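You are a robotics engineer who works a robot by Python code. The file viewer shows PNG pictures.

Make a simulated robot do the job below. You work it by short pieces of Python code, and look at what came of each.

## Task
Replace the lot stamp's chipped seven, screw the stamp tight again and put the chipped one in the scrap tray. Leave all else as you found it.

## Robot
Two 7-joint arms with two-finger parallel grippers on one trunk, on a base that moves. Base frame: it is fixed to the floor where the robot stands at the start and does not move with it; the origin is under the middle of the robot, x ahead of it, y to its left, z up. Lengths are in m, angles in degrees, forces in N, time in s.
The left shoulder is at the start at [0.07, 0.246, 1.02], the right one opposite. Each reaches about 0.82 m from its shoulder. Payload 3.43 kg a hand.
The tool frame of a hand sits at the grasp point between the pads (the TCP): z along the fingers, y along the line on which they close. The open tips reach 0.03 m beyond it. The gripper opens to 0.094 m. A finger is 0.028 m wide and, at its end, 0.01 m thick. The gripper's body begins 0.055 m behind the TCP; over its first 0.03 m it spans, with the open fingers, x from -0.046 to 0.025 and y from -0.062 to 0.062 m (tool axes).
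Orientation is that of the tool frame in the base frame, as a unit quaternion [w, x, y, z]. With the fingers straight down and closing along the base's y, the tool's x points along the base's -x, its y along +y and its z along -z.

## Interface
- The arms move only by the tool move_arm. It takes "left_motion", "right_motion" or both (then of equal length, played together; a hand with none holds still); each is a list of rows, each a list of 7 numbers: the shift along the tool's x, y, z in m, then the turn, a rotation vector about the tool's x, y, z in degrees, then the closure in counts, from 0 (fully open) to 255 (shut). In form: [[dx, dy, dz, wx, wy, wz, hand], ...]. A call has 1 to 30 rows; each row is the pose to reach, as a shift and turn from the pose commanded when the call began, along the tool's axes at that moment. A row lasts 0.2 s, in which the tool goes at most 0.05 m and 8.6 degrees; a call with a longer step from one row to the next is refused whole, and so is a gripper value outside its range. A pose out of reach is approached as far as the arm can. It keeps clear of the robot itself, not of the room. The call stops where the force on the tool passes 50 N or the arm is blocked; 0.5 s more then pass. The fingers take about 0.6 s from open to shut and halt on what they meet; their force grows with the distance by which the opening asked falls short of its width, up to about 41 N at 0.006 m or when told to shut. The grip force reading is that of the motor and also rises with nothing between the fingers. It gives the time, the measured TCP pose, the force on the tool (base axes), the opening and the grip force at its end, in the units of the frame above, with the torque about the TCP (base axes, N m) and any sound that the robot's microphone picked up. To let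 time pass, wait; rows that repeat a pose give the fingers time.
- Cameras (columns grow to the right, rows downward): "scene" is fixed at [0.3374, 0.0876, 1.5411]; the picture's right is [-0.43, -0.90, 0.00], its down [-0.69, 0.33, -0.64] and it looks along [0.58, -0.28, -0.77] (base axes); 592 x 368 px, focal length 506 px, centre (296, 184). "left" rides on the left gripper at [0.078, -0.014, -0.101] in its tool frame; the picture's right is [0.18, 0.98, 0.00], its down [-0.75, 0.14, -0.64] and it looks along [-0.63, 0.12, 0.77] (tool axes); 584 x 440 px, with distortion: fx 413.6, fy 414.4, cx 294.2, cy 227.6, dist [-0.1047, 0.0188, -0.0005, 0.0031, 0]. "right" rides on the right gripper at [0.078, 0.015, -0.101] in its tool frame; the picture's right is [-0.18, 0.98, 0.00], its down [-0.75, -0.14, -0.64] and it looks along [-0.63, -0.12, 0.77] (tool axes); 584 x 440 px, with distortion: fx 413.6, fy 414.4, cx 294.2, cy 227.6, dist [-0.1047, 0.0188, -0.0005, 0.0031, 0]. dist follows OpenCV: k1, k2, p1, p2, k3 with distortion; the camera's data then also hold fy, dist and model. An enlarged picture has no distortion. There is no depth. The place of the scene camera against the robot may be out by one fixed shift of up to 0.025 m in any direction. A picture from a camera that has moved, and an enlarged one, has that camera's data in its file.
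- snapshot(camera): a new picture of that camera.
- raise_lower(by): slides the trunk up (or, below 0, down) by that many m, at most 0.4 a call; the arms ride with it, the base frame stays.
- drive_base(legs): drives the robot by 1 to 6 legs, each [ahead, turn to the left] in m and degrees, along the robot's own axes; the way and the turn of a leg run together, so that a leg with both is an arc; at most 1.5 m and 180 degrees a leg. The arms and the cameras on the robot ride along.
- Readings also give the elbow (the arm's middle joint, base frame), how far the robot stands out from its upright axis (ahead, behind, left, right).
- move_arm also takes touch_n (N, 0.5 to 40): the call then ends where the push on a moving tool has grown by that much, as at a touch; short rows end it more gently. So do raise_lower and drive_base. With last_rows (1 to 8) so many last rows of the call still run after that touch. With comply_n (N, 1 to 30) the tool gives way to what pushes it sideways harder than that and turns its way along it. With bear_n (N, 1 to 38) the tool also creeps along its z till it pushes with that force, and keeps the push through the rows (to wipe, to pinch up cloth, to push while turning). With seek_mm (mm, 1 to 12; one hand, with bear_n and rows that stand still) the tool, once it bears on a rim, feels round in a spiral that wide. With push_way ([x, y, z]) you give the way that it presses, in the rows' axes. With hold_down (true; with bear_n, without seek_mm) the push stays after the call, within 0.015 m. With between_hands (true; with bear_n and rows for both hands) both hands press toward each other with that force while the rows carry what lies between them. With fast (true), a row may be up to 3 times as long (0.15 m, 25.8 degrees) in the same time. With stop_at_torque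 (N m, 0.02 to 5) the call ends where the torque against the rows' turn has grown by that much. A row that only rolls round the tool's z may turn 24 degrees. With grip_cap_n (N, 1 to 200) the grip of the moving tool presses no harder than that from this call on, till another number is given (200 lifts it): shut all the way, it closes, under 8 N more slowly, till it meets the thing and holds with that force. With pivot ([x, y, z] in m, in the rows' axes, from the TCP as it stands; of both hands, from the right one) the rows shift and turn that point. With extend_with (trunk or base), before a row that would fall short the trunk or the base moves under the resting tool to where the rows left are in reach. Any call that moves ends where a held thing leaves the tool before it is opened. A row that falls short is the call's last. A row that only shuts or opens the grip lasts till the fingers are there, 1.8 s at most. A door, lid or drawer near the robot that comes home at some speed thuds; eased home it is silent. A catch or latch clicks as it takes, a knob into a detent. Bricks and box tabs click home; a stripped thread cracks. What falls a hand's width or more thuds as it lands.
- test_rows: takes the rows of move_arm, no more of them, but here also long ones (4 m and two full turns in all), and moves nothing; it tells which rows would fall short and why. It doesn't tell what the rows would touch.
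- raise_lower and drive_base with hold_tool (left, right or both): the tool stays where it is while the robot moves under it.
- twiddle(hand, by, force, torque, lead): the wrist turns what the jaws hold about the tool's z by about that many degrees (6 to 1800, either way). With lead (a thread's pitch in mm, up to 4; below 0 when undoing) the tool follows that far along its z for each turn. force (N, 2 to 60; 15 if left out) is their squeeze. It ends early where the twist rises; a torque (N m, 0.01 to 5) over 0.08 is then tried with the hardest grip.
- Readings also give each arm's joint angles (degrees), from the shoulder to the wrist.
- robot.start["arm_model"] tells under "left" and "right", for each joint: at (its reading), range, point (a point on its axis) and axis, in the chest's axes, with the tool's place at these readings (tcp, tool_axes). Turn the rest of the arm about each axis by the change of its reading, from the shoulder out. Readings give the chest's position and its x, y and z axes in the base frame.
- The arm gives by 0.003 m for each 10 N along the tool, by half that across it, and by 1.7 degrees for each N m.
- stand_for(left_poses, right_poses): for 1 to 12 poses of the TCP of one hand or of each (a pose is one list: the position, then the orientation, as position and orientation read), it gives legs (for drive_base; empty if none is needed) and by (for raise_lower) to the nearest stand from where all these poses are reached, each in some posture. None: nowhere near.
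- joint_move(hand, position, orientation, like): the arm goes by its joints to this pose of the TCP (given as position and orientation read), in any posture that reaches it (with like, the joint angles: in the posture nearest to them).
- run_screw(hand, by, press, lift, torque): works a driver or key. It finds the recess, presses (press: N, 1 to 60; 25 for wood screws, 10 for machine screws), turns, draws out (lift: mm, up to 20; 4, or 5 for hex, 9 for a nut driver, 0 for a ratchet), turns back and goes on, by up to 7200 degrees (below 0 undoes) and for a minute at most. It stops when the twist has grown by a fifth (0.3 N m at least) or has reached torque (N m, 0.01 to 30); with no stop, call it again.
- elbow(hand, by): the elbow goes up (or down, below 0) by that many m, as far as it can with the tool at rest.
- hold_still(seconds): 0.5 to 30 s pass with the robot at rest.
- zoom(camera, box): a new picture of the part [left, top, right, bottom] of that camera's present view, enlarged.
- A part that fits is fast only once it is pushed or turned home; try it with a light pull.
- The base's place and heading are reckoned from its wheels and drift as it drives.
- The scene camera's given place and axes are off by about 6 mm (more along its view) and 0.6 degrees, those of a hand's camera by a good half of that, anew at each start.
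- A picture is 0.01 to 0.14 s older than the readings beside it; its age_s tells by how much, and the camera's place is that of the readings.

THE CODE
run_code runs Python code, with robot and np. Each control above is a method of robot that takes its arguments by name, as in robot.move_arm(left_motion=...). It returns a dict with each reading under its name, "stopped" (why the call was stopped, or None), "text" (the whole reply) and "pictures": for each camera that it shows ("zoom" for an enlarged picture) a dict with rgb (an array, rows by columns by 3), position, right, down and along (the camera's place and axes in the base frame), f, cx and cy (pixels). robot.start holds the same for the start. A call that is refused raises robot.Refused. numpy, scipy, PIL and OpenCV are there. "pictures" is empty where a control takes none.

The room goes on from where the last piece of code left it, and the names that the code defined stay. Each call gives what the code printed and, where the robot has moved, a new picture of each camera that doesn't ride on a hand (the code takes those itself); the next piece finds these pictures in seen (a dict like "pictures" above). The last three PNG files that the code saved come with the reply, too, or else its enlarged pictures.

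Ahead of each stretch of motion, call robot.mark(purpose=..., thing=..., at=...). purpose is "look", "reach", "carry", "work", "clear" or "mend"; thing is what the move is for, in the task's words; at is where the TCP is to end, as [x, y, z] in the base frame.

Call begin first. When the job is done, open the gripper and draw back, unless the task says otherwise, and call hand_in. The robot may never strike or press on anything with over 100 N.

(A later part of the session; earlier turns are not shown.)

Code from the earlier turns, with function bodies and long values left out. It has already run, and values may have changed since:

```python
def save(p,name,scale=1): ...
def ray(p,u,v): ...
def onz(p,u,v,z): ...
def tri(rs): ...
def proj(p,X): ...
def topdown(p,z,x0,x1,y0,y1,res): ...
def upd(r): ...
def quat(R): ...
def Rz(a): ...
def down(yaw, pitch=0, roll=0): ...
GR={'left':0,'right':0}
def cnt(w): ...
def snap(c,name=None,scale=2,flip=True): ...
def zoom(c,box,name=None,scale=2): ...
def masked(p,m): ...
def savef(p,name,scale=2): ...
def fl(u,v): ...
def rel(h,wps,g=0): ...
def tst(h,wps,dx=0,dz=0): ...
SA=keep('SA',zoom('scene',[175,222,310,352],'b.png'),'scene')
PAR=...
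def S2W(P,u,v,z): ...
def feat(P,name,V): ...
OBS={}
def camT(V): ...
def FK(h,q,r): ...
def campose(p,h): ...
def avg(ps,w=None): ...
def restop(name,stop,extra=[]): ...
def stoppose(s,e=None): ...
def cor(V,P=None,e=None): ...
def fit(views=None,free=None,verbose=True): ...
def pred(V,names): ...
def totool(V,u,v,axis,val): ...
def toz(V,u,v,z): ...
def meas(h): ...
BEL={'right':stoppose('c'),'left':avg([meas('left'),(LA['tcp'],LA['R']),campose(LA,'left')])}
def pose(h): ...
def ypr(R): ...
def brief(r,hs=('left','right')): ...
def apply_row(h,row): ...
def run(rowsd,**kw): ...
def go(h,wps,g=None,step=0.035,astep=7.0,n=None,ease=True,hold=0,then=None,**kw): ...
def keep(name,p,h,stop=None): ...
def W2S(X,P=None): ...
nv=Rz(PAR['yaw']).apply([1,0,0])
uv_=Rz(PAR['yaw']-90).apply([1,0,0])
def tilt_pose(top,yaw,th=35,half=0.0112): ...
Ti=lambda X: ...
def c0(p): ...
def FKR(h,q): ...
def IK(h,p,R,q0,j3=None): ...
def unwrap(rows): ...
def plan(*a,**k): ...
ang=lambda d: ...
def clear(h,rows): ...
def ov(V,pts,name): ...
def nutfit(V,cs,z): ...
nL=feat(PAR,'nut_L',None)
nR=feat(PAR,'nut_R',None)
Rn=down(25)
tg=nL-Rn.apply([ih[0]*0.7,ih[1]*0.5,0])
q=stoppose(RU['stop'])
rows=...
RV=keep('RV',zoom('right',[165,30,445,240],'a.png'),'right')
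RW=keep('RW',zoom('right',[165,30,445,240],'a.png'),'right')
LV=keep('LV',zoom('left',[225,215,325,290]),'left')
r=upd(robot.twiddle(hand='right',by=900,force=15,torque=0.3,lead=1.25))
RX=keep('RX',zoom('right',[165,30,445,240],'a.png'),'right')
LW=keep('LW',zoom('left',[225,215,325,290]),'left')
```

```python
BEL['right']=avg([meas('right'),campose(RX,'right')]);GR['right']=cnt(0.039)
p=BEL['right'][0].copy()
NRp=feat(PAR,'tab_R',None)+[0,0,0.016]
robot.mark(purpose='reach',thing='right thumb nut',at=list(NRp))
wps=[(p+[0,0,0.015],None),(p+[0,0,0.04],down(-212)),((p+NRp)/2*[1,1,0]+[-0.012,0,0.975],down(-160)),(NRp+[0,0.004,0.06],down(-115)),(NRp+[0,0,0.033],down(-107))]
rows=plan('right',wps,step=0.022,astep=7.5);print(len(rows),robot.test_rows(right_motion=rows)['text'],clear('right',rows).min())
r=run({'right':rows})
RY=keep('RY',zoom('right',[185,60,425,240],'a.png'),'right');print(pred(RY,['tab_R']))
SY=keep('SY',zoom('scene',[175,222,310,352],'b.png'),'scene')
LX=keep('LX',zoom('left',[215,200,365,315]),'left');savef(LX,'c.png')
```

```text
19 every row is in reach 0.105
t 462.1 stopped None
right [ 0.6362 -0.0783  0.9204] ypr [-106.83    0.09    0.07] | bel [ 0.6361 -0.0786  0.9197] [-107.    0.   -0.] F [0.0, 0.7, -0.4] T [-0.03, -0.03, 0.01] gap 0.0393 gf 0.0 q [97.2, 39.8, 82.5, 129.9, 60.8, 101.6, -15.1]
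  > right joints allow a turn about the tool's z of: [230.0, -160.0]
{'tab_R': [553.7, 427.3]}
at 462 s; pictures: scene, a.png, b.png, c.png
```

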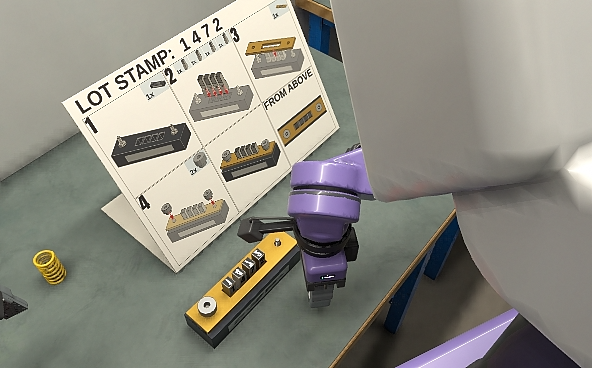

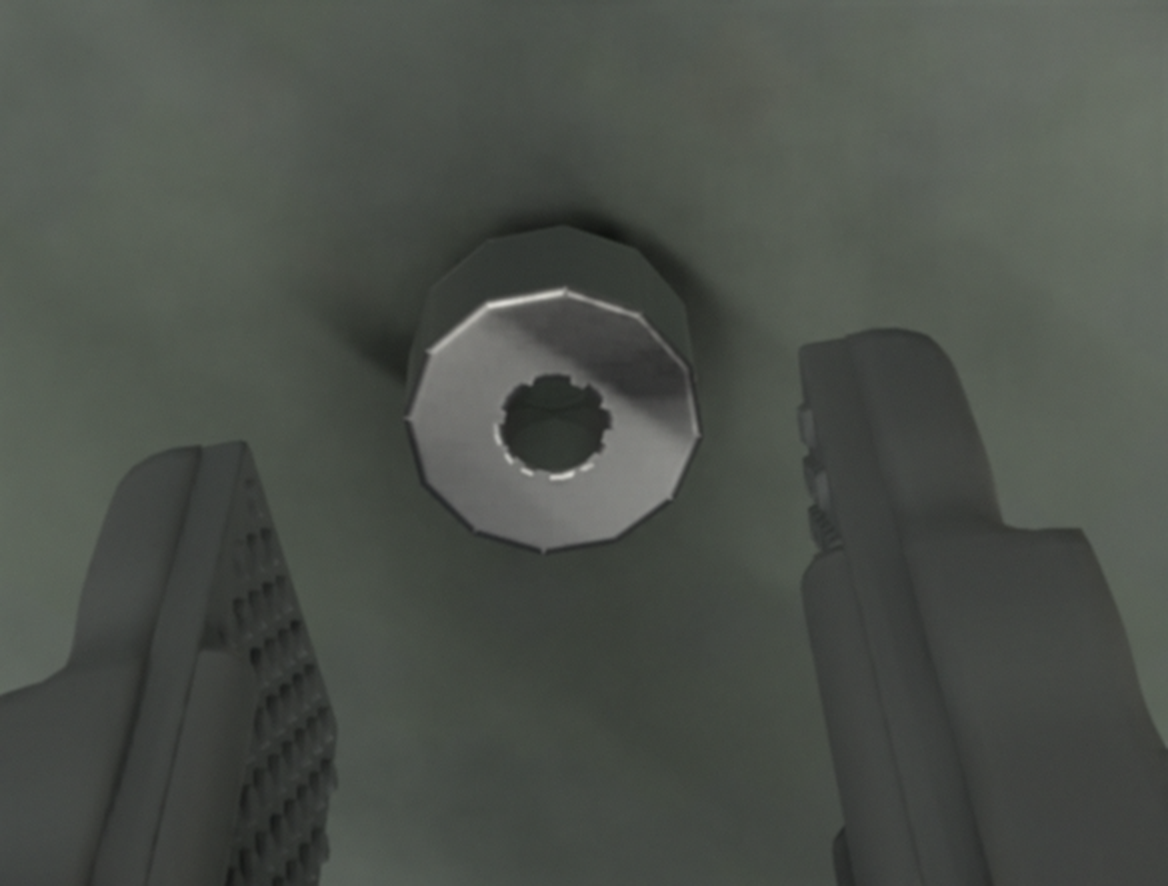

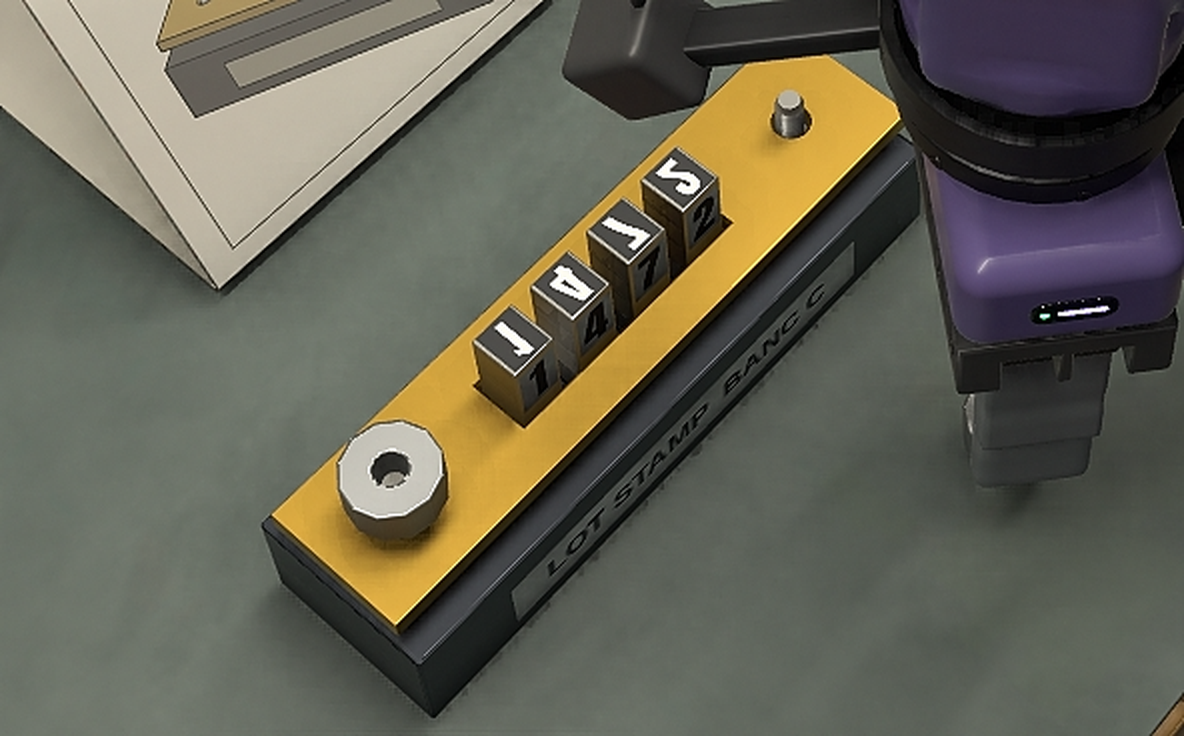

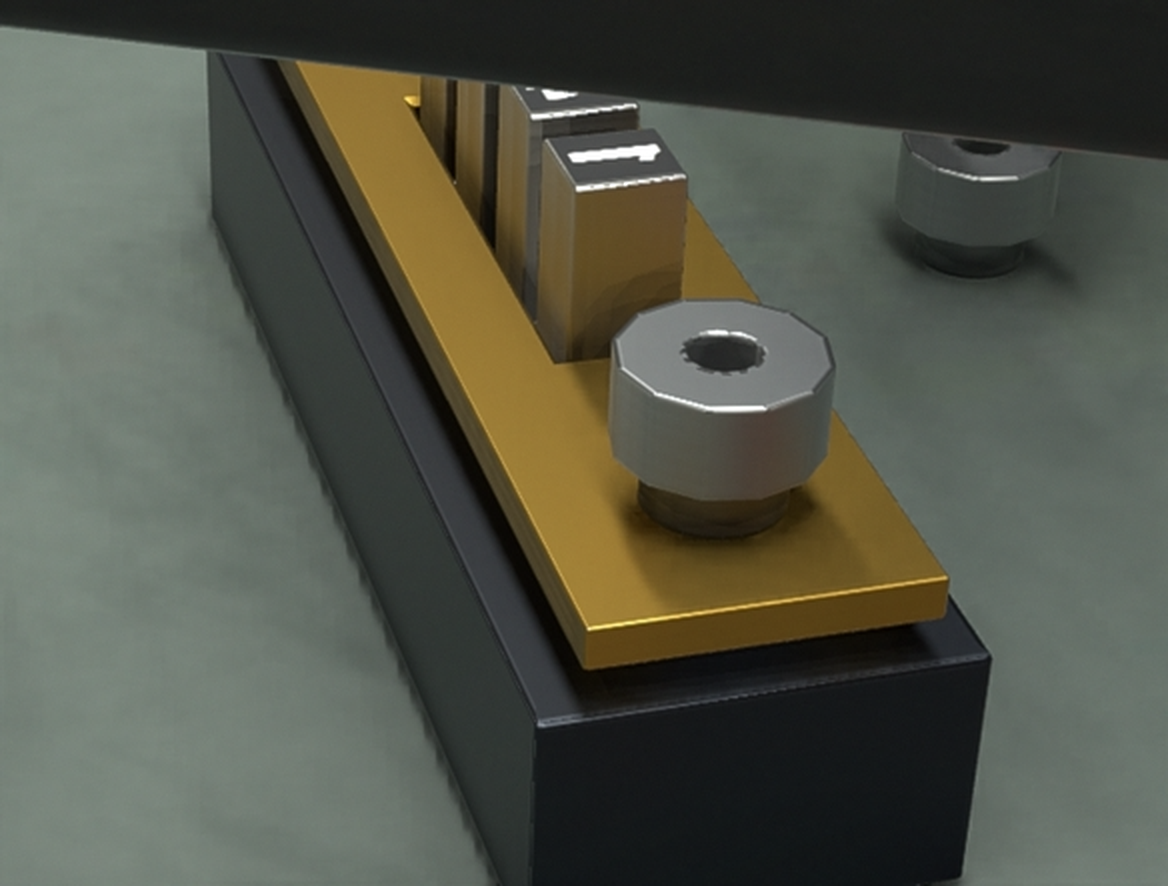

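```python
OBS['RY']=dict(tab_R=(553,426))
fit(['RY'],[]);BEL['right']=avg([stoppose(RY['stop']),BEL['right']])
cs=[(566,289),(641,314),(690,369),(701,436),(673,499),(616,540),(544,553),(476,533),(425,484),(406,419),(428,351),(488,304)]
cn,an,rad=nutfit(RY,cs,PAR['z0']+PAR['nh']);print(cn,an,rad,NRp)
yw=an+15-90;yw=yw+30*round((-107-yw)/30);print(yw)
tg=np.array([cn[0],cn[1],NRp[2]])
r=go('right',[(tg+[0,0,0.016],down(yw)),(tg,down(yw))],step=0.012,then=255,grip_cap_n=18)
RZ=keep('RZ',zoom('right',[185,90,425,270],'b.png'),'right')
PAR0=dict(PAR)
OBS['SY']={k:v for k,v in dict(bt_FL=(420,663),bt_BL=(262,524),bb_FL=(435,717),st_R=(790,100),nut_L=(391,469),t1_FL=(518,375),t2_FL=(684,211)).items()}
c,s=SA,SY
# shift of the stamp from the same features in the first and the present scene picture
d=[(toz(SA,*OBS['SA'][k],feat(PAR,k,None)[2]),toz(SY,*OBS['SY'][k],feat(PAR,k,None)[2])) for k in OBS['SY']]
for k,(a,b) in zip(OBS['SY'],d): print(k,W2S(b)-W2S(a))
del OBS['SY']
nR2=nR+0.0003*uv_+0.0002*nv
robot.mark(purpose='carry',thing='right thumb nut',at=[nR2[0],nR2[1],0.938])
hv=np.array([nR2[0],nR2[1],0.950])
r=go('right',[(tg+[0,0,0.03],None),(tg+[0.02,0.003,0.07],None),(hv+[-0.01,-0.003,0.016],down(-101)),(hv+[0,0,0.006],down(-100))],step=0.02)
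r=run({'right':rel('right',[(hv+[0,0,z],down(-100)) for z in (0.003,0.001,0.0)],255)})
RA2=keep('RA2',zoom('right',[165,30,445,240],'a.png'),'right')
print(pred(RA2,['st_R','bt_BR','bb_BR','t2_FL','t2_BL','t2_BR','t2_FR']))
```

```text
RY rms 0.03 []
{'r462.1': [0.0, -0.2, 0.1, -0.0, -0.0, -0.0]}
[ 0.6361 -0.0788  0.8707] -1.2666729357129625 0.012584546477064652 [ 0.6361 -0.0786  0.8867]
-106.26667293571296
t 464.3 stopped None
right [ 0.6361 -0.077   0.8869] ypr [-106.42    0.     -0.  ] | bel [ 0.6361 -0.0788  0.8867] [-106.27    0.     -0.  ] F [-0.8, 0.7, 1.3] T [0.0, 0.02, 0.0] gap 0.0254 gf 15.7 q [93.9, 39.1, 79.0, 129.2, 57.1, 98.0, -13.5]
  > right joints allow a turn about the tool's z of: [240.0, -160.0]
bt_FL [0.0005 0.0005 0.    ]
bt_BL [0.0006 0.001  0.    ]
bb_FL [0.0004 0.0004 0.    ]
st_R [0.0006 0.0002 0.    ]
nut_L [0.0005 0.0006 0.    ]
t1_FL [0.0004 0.0004 0.    ]
t2_FL [0.0006 0.0002 0.    ]
t 466.7 stopped None
right [ 0.7266 -0.0557  0.9555] ypr [-99.98   0.    -0.  ] | bel [ 0.7255 -0.0559  0.956 ] [-100.    0.   -0.] F [-0.7, 0.7, 0.1] T [0.01, 0.01, -0.02] gap 0.0254 gf 15.5 q [101.0, 31.7, 83.2, 109.5, 66.0, 103.9, -35.6]
  > right joints allow a turn about the tool's z of: [250.0, -140.0]
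t 467.9 stopped None
right [ 0.7253 -0.0562  0.9517] ypr [-99.98   0.    -0.  ] | bel [ 0.7255 -0.0559  0.95  ] [-100.    0.   -0.] F [-0.1, -0.1, -0.7] T [-0.01, -0.01, 0.01] gap 0.0254 gf 15.5 q [100.5, 31.7, 82.9, 109.8, 65.6, 103.3, -35.0]
  > right joints allow a turn about the tool's z of: [250.0, -140.0]
{'st_R': [552.0, 527.5], 'bt_BR': [883.0, 384.6], 'bb_BR': [839.3, 265.0], 't2_FL': [61.1, 285.5], 't2_BL': [168.3, 155.2], 't2_BR': [302.7, 274.6], 't2_FR': [193.8, 393.8]}
at 468 s; pictures: scene, b.png, a.png
```

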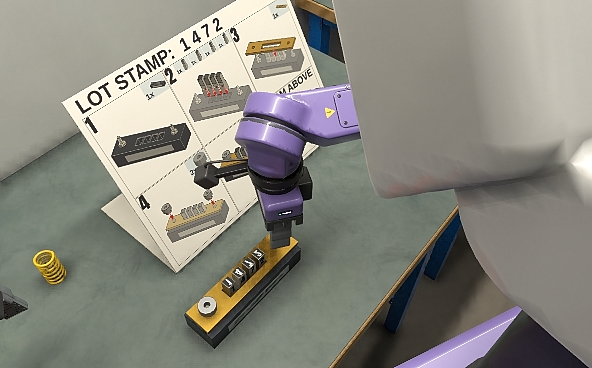

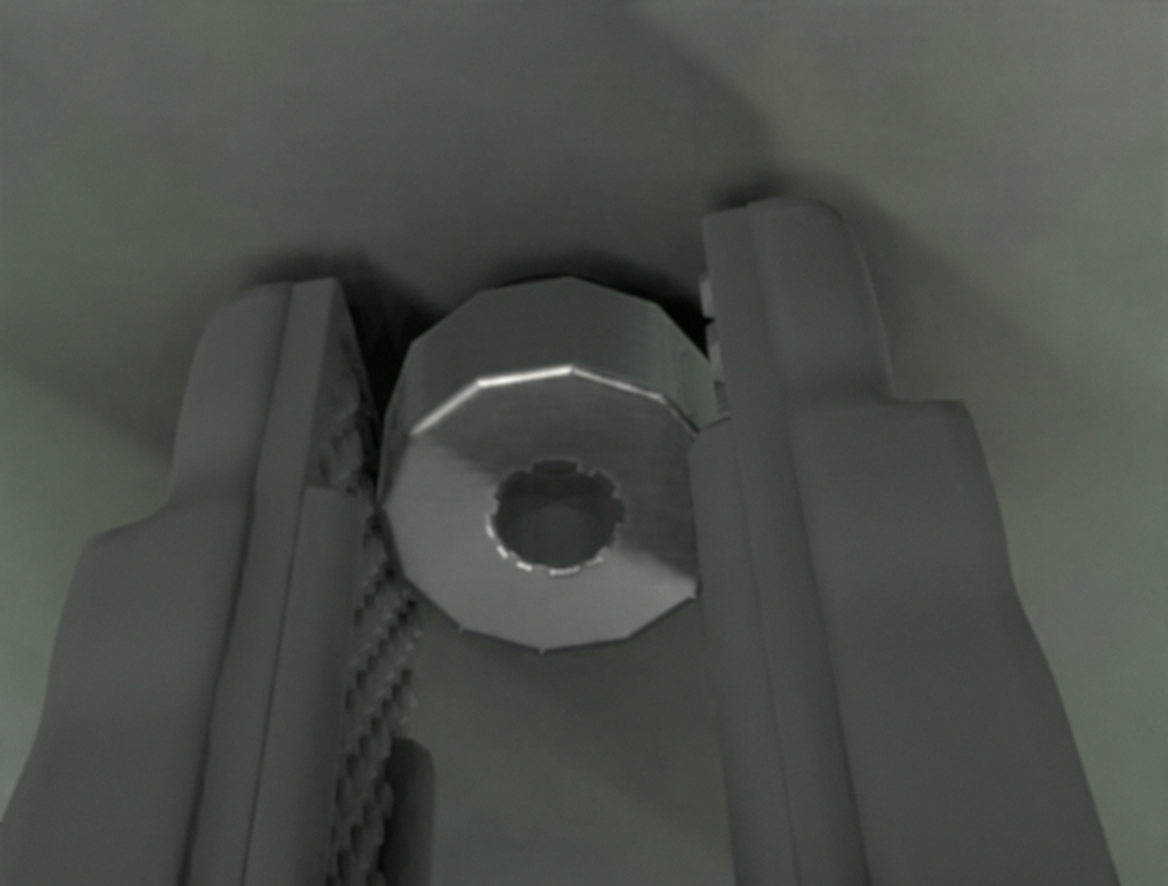

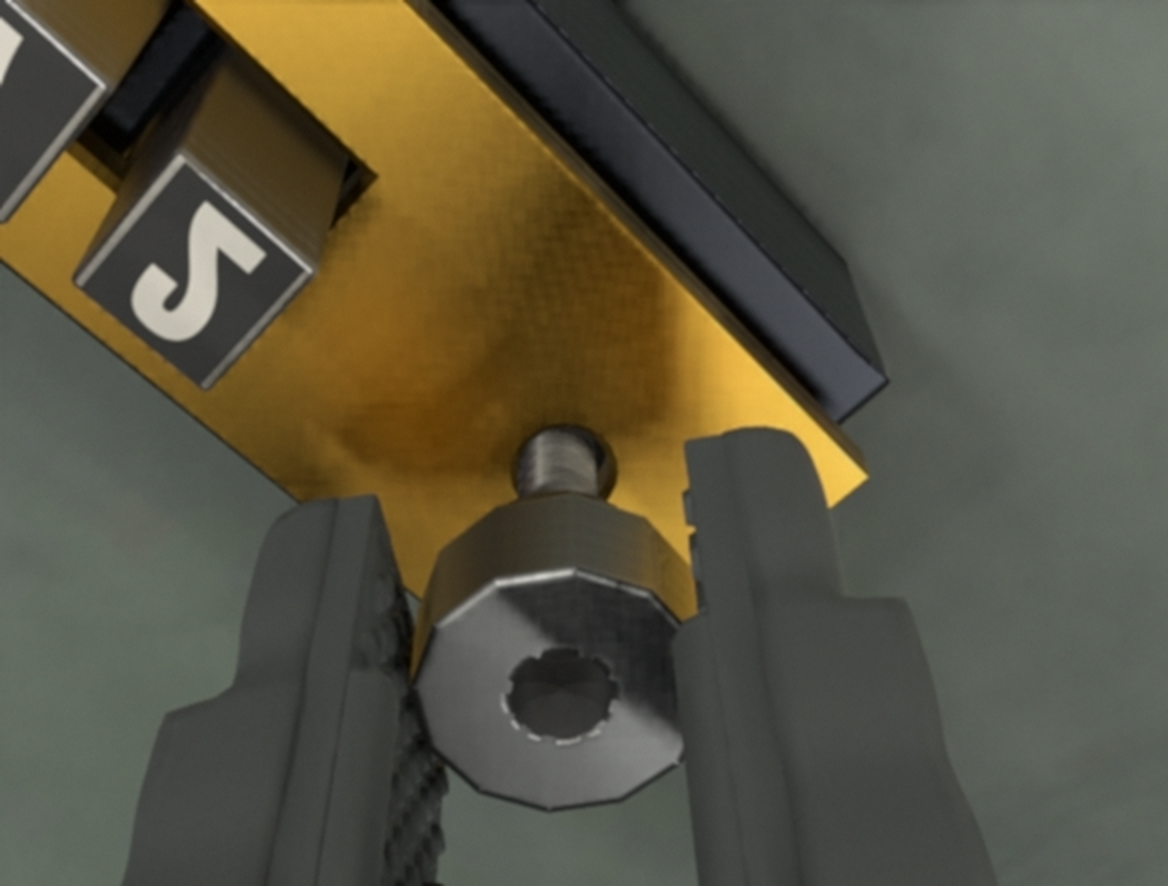

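```python
# the stamp crept a little: move the model with it
sh=0.0005*uv_+0.0004*nv;PAR['cx']+=sh[0];PAR['cy']+=sh[1];PAR['yaw']-=0.16
OBS['RA2']=dict(bt_BR=(890,382),bb_BR=(847,263),t2_FL=(73,283),t2_BL=(181,153),t2_BR=(316,272),t2_FR=(206,391))
fit(['RA2'],[]);q=stoppose(RA2['stop']);nR=feat(PAR,'nut_R',None);print(q[0],ypr(q[1]),BEL['right'][0],nR)
ih=totool(RA2,561,696,2,0.016);print(ih)
BEL['right']=q;Rn=down(-100);tg=nR-Rn.apply([ih[0]*0.7,ih[1]*0.5,0]);print('corr',tg-q[0])
rows=rel('right',[([tg[0],tg[1],z],Rn) for z in (0.948,0.946,0.9445,0.943,0.9415,0.940,0.939,0.938,0.937,0.936,0.935,0.934,0.933)],255)
r=run({'right':rows},touch_n=3)
RB3=keep('RB3',zoom('right',[165,30,445,240],'a.png'),'right')
print(pred(RB3,['st_R','bt_BR','bb_BR','t2_FL','t2_BL','t2_BR','t2_FR']))
```

```text
RA2 rms 0.78 []
{'r467.9': [-0.7, -0.1, 0.3, -0.3, -0.0, -0.3]}
[ 0.7249 -0.0564  0.9507] [-100.03    0.01    0.04] [ 0.7255 -0.0559  0.95  ] [ 0.7256 -0.056   0.9161]
[-0.0008  0.      0.016 ]
corr [ 0.0007  0.0009 -0.0345]
t 470.2 stopped stopped in row 9 (right hand): the force on the tool changed by as much as was asked; the commanded pose now lies on the row's line, as far along as the tool got
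right [ 0.7262 -0.0556  0.9378] ypr [-99.98   0.    -0.  ] | bel [ 0.7262 -0.0556  0.9378] [-99.98   0.    -0.  ] F [-0.9, -1.1, 0.2] T [-0.02, 0.06, 0.02] gap 0.0254 gf 14.9 q [99.2, 31.4, 82.1, 109.6, 64.8, 101.9, -34.3]
  > right joints allow a turn about the tool's z of: [250.0, -140.0]
  > stopped in row 9 (right hand): the force on the tool changed by as much as was asked; the commanded pose now lies on the row's line, as far along as the tool got
{'st_R': [554.2, 605.0], 'bt_BR': [902.2, 448.4], 'bb_BR': [854.0, 314.8], 't2_FL': [30.0, 362.1], 't2_BL': [144.0, 226.7], 't2_BR': [288.9, 351.6], 't2_FR': [172.9, 474.6]}
at 470 s; pictures: scene, a.png
```

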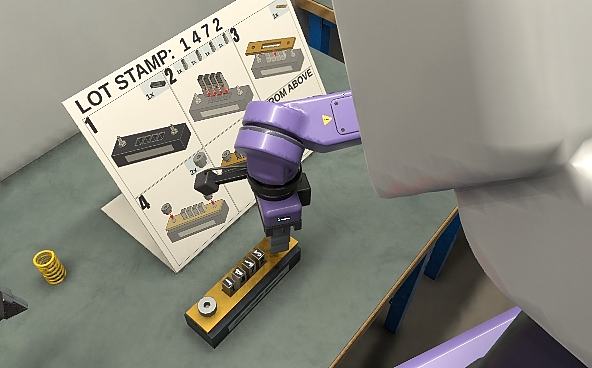

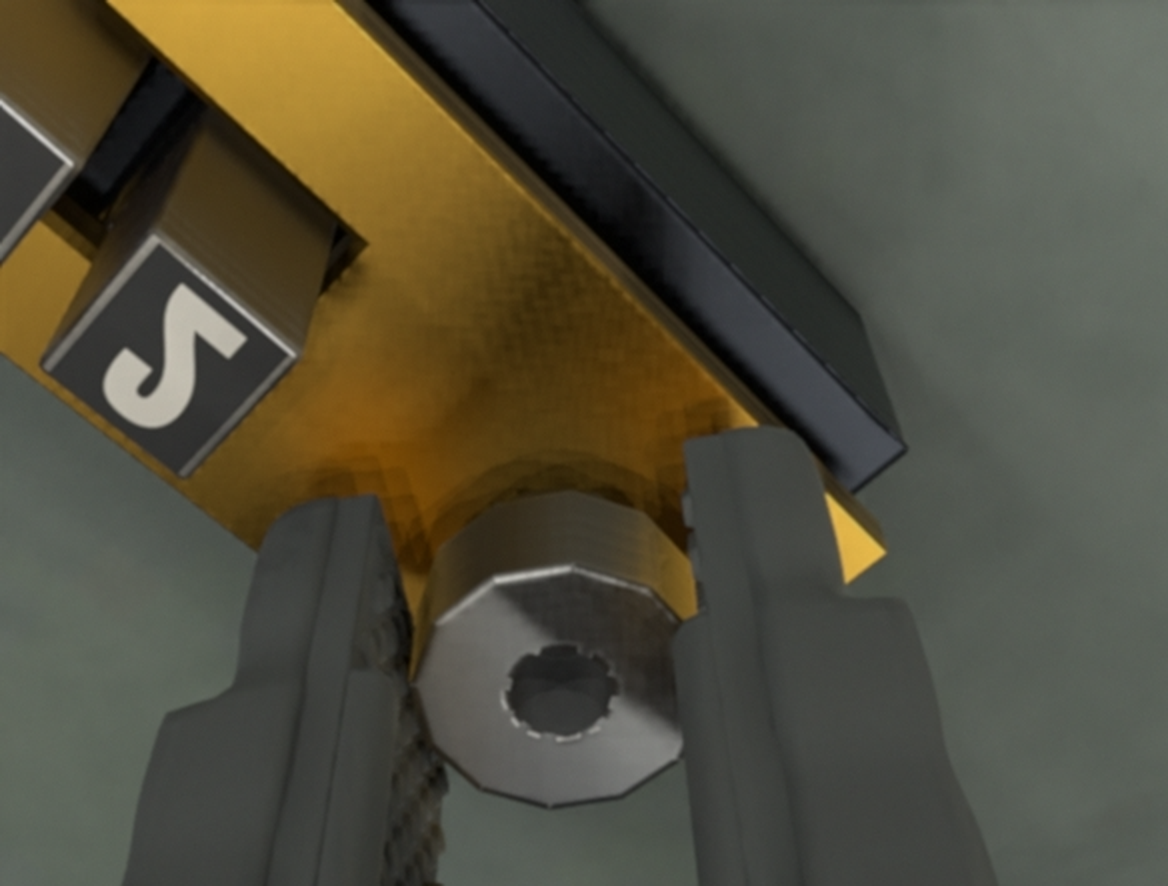

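```python
robot.mark(purpose='work',thing='right thumb nut',at=[nR[0],nR[1],0.932])
r=upd(robot.twiddle(hand='right',by=1800,force=15,torque=0.3,lead=1.25));brief(r,('right',))
BEL['right']=meas('right')
RC3=keep('RC3',zoom('right',[165,30,445,240],'b.png'),'right')
if r['stopped'] is None and r['right_position'][2]>0.929:
    r=upd(robot.twiddle(hand='right',by=900,force=15,torque=0.3,lead=1.25));brief(r,('right',))
    BEL['right']=meas('right')
RD3=keep('RD3',zoom('right',[165,30,445,240],'a.png'),'right')
zoom('scene',[175,222,310,352],'c.png');
```

```text
t 530.8 stopped None
right [ 0.7253 -0.0571  0.9337] ypr [30.02 -0.89 -0.24] | bel [ 0.7262 -0.0556  0.9378] [-99.98   0.    -0.  ] F [0.0, 0.5, 0.5] T [0.03, -0.01, 0.03] gap 0.0398 gf 0.1 q [69.2, 28.1, 112.1, 109.9, 23.4, 137.9, 173.6]
  > left_mean force: [-0.03, -0.05, -0.15]
  > right_mean force: [-0.21, 0.49, 0.15]
  > fingers rolled: 1130.0
  > strokes: 7
t 569.9 stopped the twist at the wrist rose to the torque asked for
right [ 0.7261 -0.0567  0.9335] ypr [64.68 -0.31 -1.01] | bel [ 0.7253 -0.0571  0.9337] [30.02 -0.89 -0.24] F [0.0, -0.4, -0.5] T [0.02, 0.01, -0.01] gap 0.0373 gf 0.2 q [74.0, 29.3, 107.1, 109.4, 31.9, 131.0, 144.4]
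  > left_mean force: [-0.07, -0.07, -0.19]
  > right_mean force: [-0.17, -0.27, 0.1]
  > fingers rolled: 320.0
  > strokes: 5
at 570 s; pictures: scene, b.png, a.png, c.png
```

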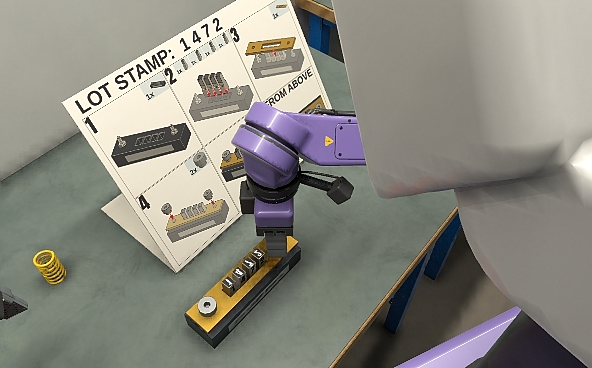

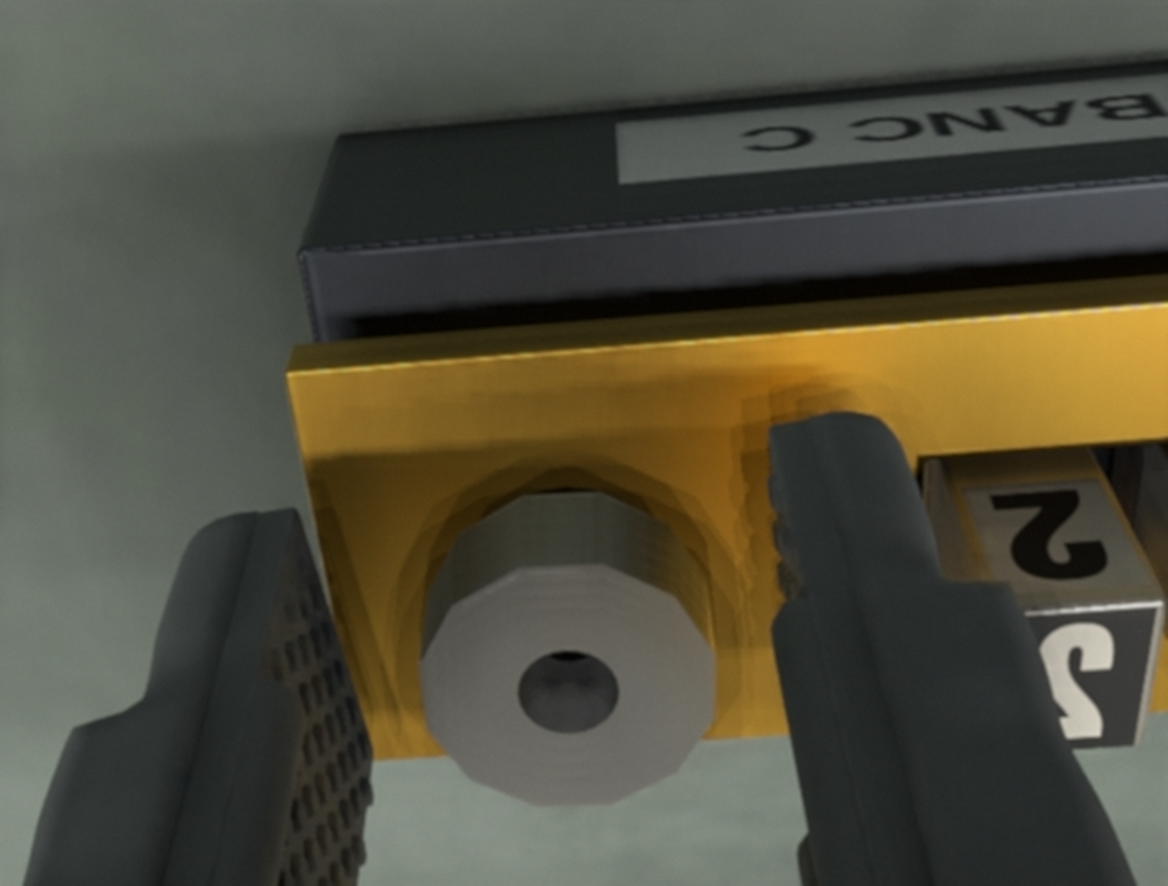

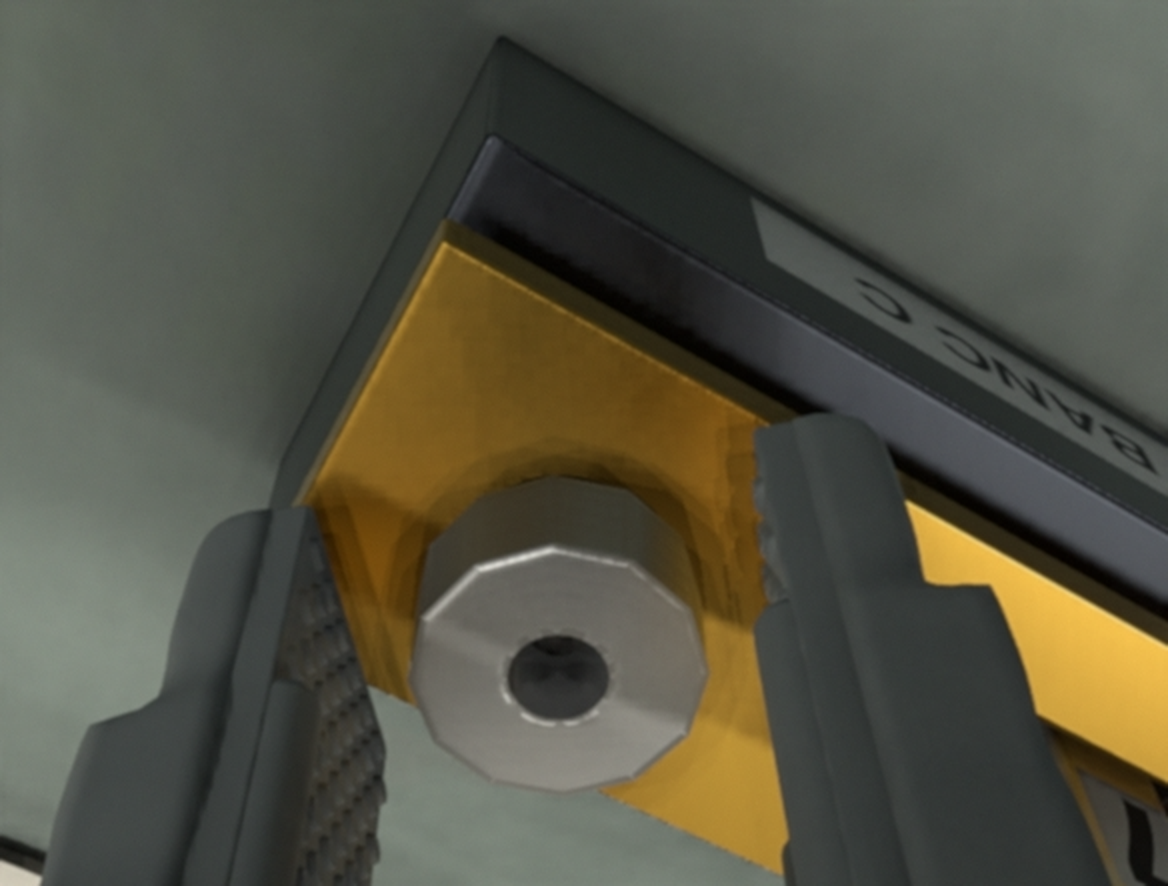

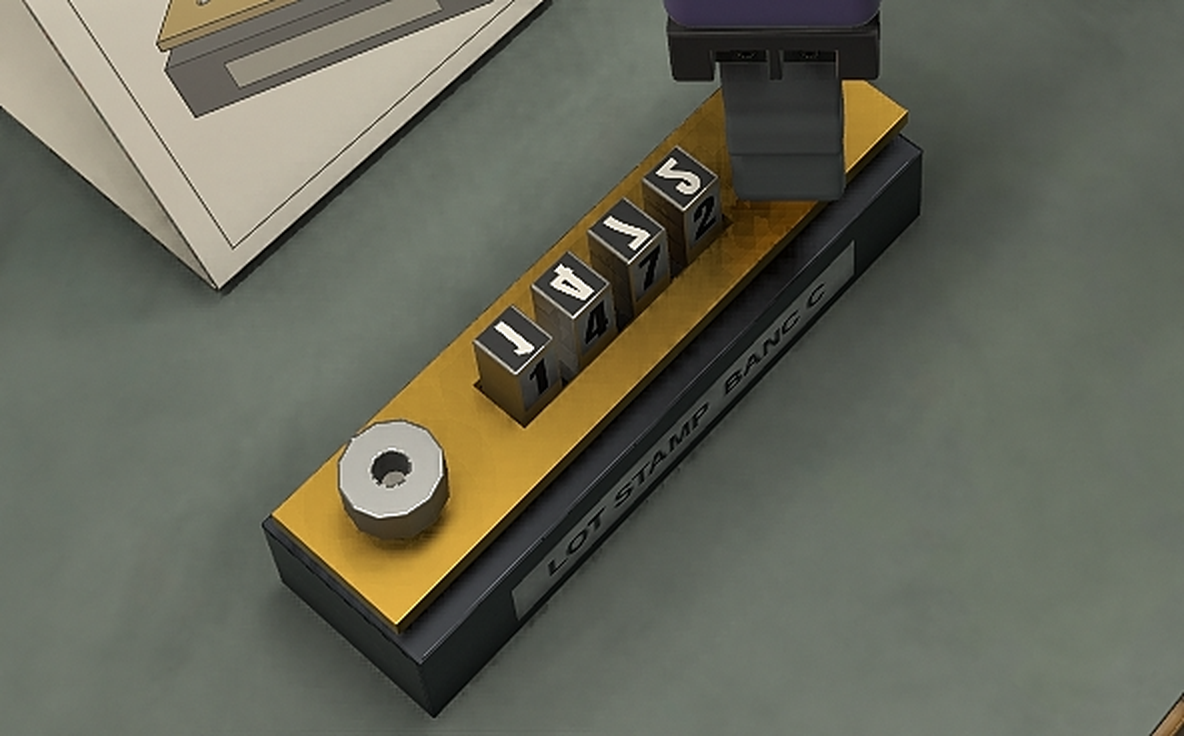

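```python
OBS['RD3']=dict(bt_FR=(493,134),bb_FR=(502,35))
OBS['RX']=dict(t1_FL=(793,328),t1_BL=(598,278),t1_BR=(657,86),t1_FR=(866,143),bt_FL=(742,726))
fit(['RD3','RX'],[])
csR=[(555,546),(630,561),(686,609),(709,674),(689,736),(636,780),(563,794),(491,779),(436,736),(411,675),(424,613),(478,565)]
csL=[(511,550),(596,546),(667,577),(706,638),(706,705),(668,758),(604,788),(528,791),(463,765),(420,713),(414,646),(449,586)]
for V,cs,n in ((RD3,csR,'R'),(RX,csL,'L')):
    print(n,nutfit(V,cs,PAR['zn']),feat(PAR,'nut_'+n,None))
    c=np.mean([ray(cor(V),(u-.5)/2,(v-.5)/2)[1] for u,v in cs],0)
    for z in (PAR['zn']-0.001,PAR['zn'],PAR['zn']+0.001): print('  ',z,W2S(nutfit(V,cs,z)[0]))
print('plate corner',W2S(toz(RD3,445,243,PAR['zp'])),PAR['pl'],PAR['pw'])
```

```text
RD3 rms 0.88 []
RX rms 1.26 []
{'r457.8': [-0.3, 1.0, 1.0, 0.1, 0.2, -0.4], 'r569.9': [0.4, 1.7, 0.3, 0.2, -0.0, -0.0]}
R (array([ 0.7258, -0.0559,  0.9161]), np.float64(-4.243614625568842), np.float64(0.012795498419757662)) [ 0.7256 -0.056   0.9161]
   0.9151355280077523 [0.0715 0.0008 0.9151]
   0.9161355280077523 [0.0718 0.0002 0.9161]
   0.9171355280077523 [ 0.0722 -0.0003  0.9171]
L (array([0.6654, 0.0746, 0.9161]), np.float64(-2.637602459731687), np.float64(0.012831099695420399)) [0.6656 0.0746 0.9161]
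   0.9151355280077523 [-0.0726 -0.0004  0.9151]
   0.9161355280077523 [-0.072  -0.0002  0.9161]
   0.9171355280077523 [-0.0713  0.      0.9171]
plate corner [ 0.0952 -0.0212  0.8963] 0.0944474517089613 0.021656443595058496
at 570 s; pictures: none, as the robot has not moved
```

```python
BEL['right']=stoppose(RD3['stop']);GR['right']=cnt(0.038);p=BEL['right'][0].copy()
end=np.array([0.66,-0.22,1.05])
wps=[(p+[0,0,0.015],None),(p+[0,0,0.045],None),(end,down(100))]
rows=plan('right',wps,step=0.025)
for i,row in enumerate(rows): row[6]=cnt(0.038) if i<3 else 0
t=robot.test_rows(right_motion=rows)['text'];print(t,clear('right',rows).min())
if t.startswith('every'):
    robot.mark(purpose='clear',thing='lot stamp',at=list(end))
    r=run({'right':rows})
    zoom('scene',[175,222,310,352],'a.png')
    savef(snap('left'),'b.png')
```

```text
every row is in reach 0.104
t 572.6 stopped None
right [ 0.66   -0.2217  1.0502] ypr [99.98 -0.34  0.13] | bel [ 0.66 -0.22  1.05] [100.   0.  -0.] F [0.4, -0.2, -0.1] T [0.04, 0.03, -0.05] gap 0.0937 gf 0.1 q [90.6, 65.7, 112.8, 129.9, 53.8, 136.9, 95.0]
  > right joints allow a turn about the tool's z of: [90.0, -270.0]
at 573 s; pictures: scene, a.png, b.png
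```

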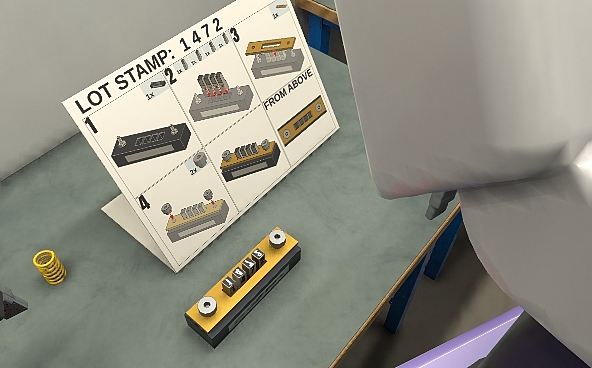

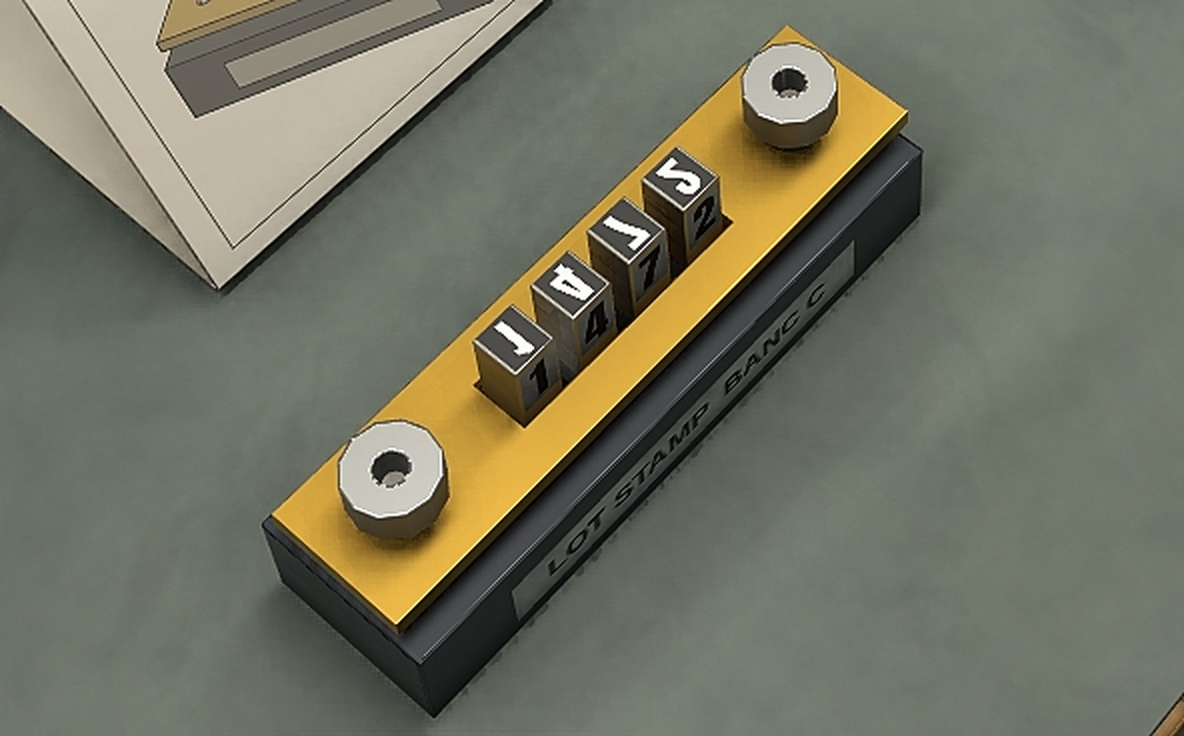

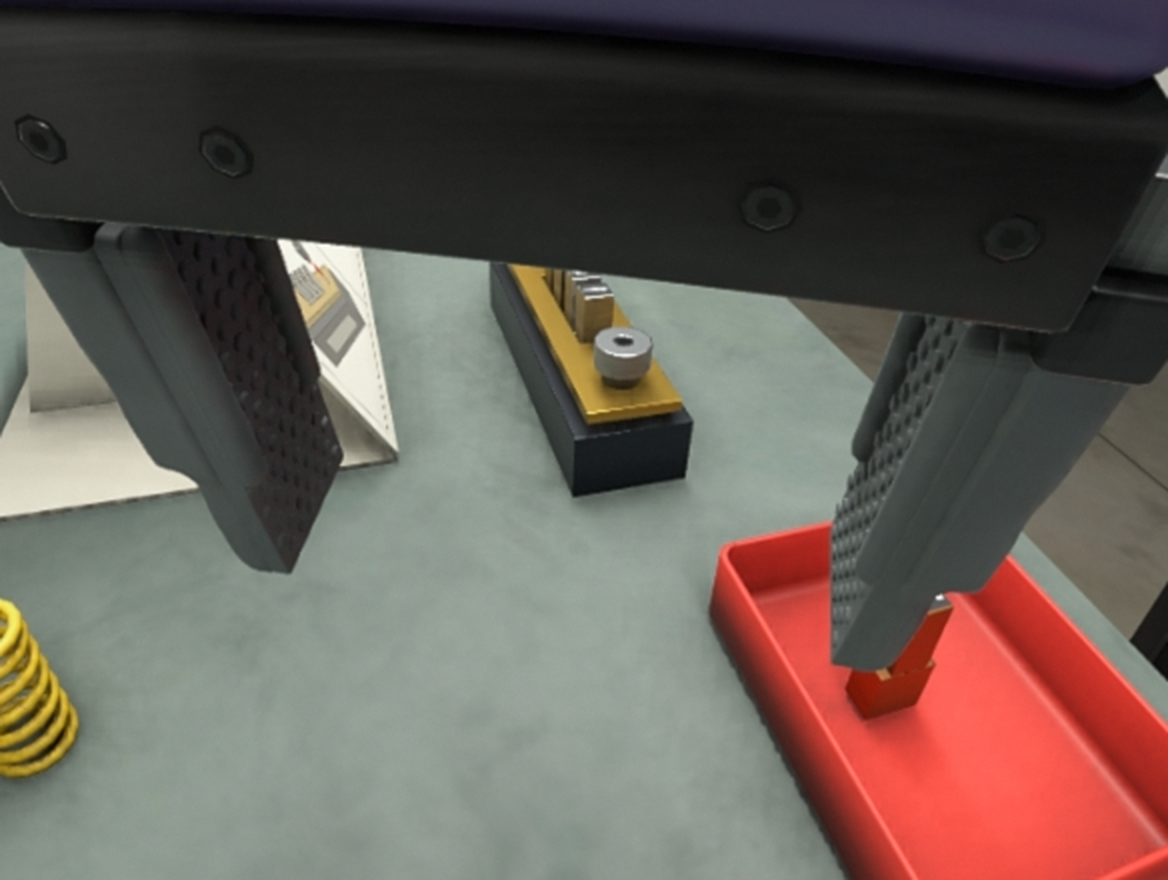

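Request:
hand_in()

```text
Handed in.
```

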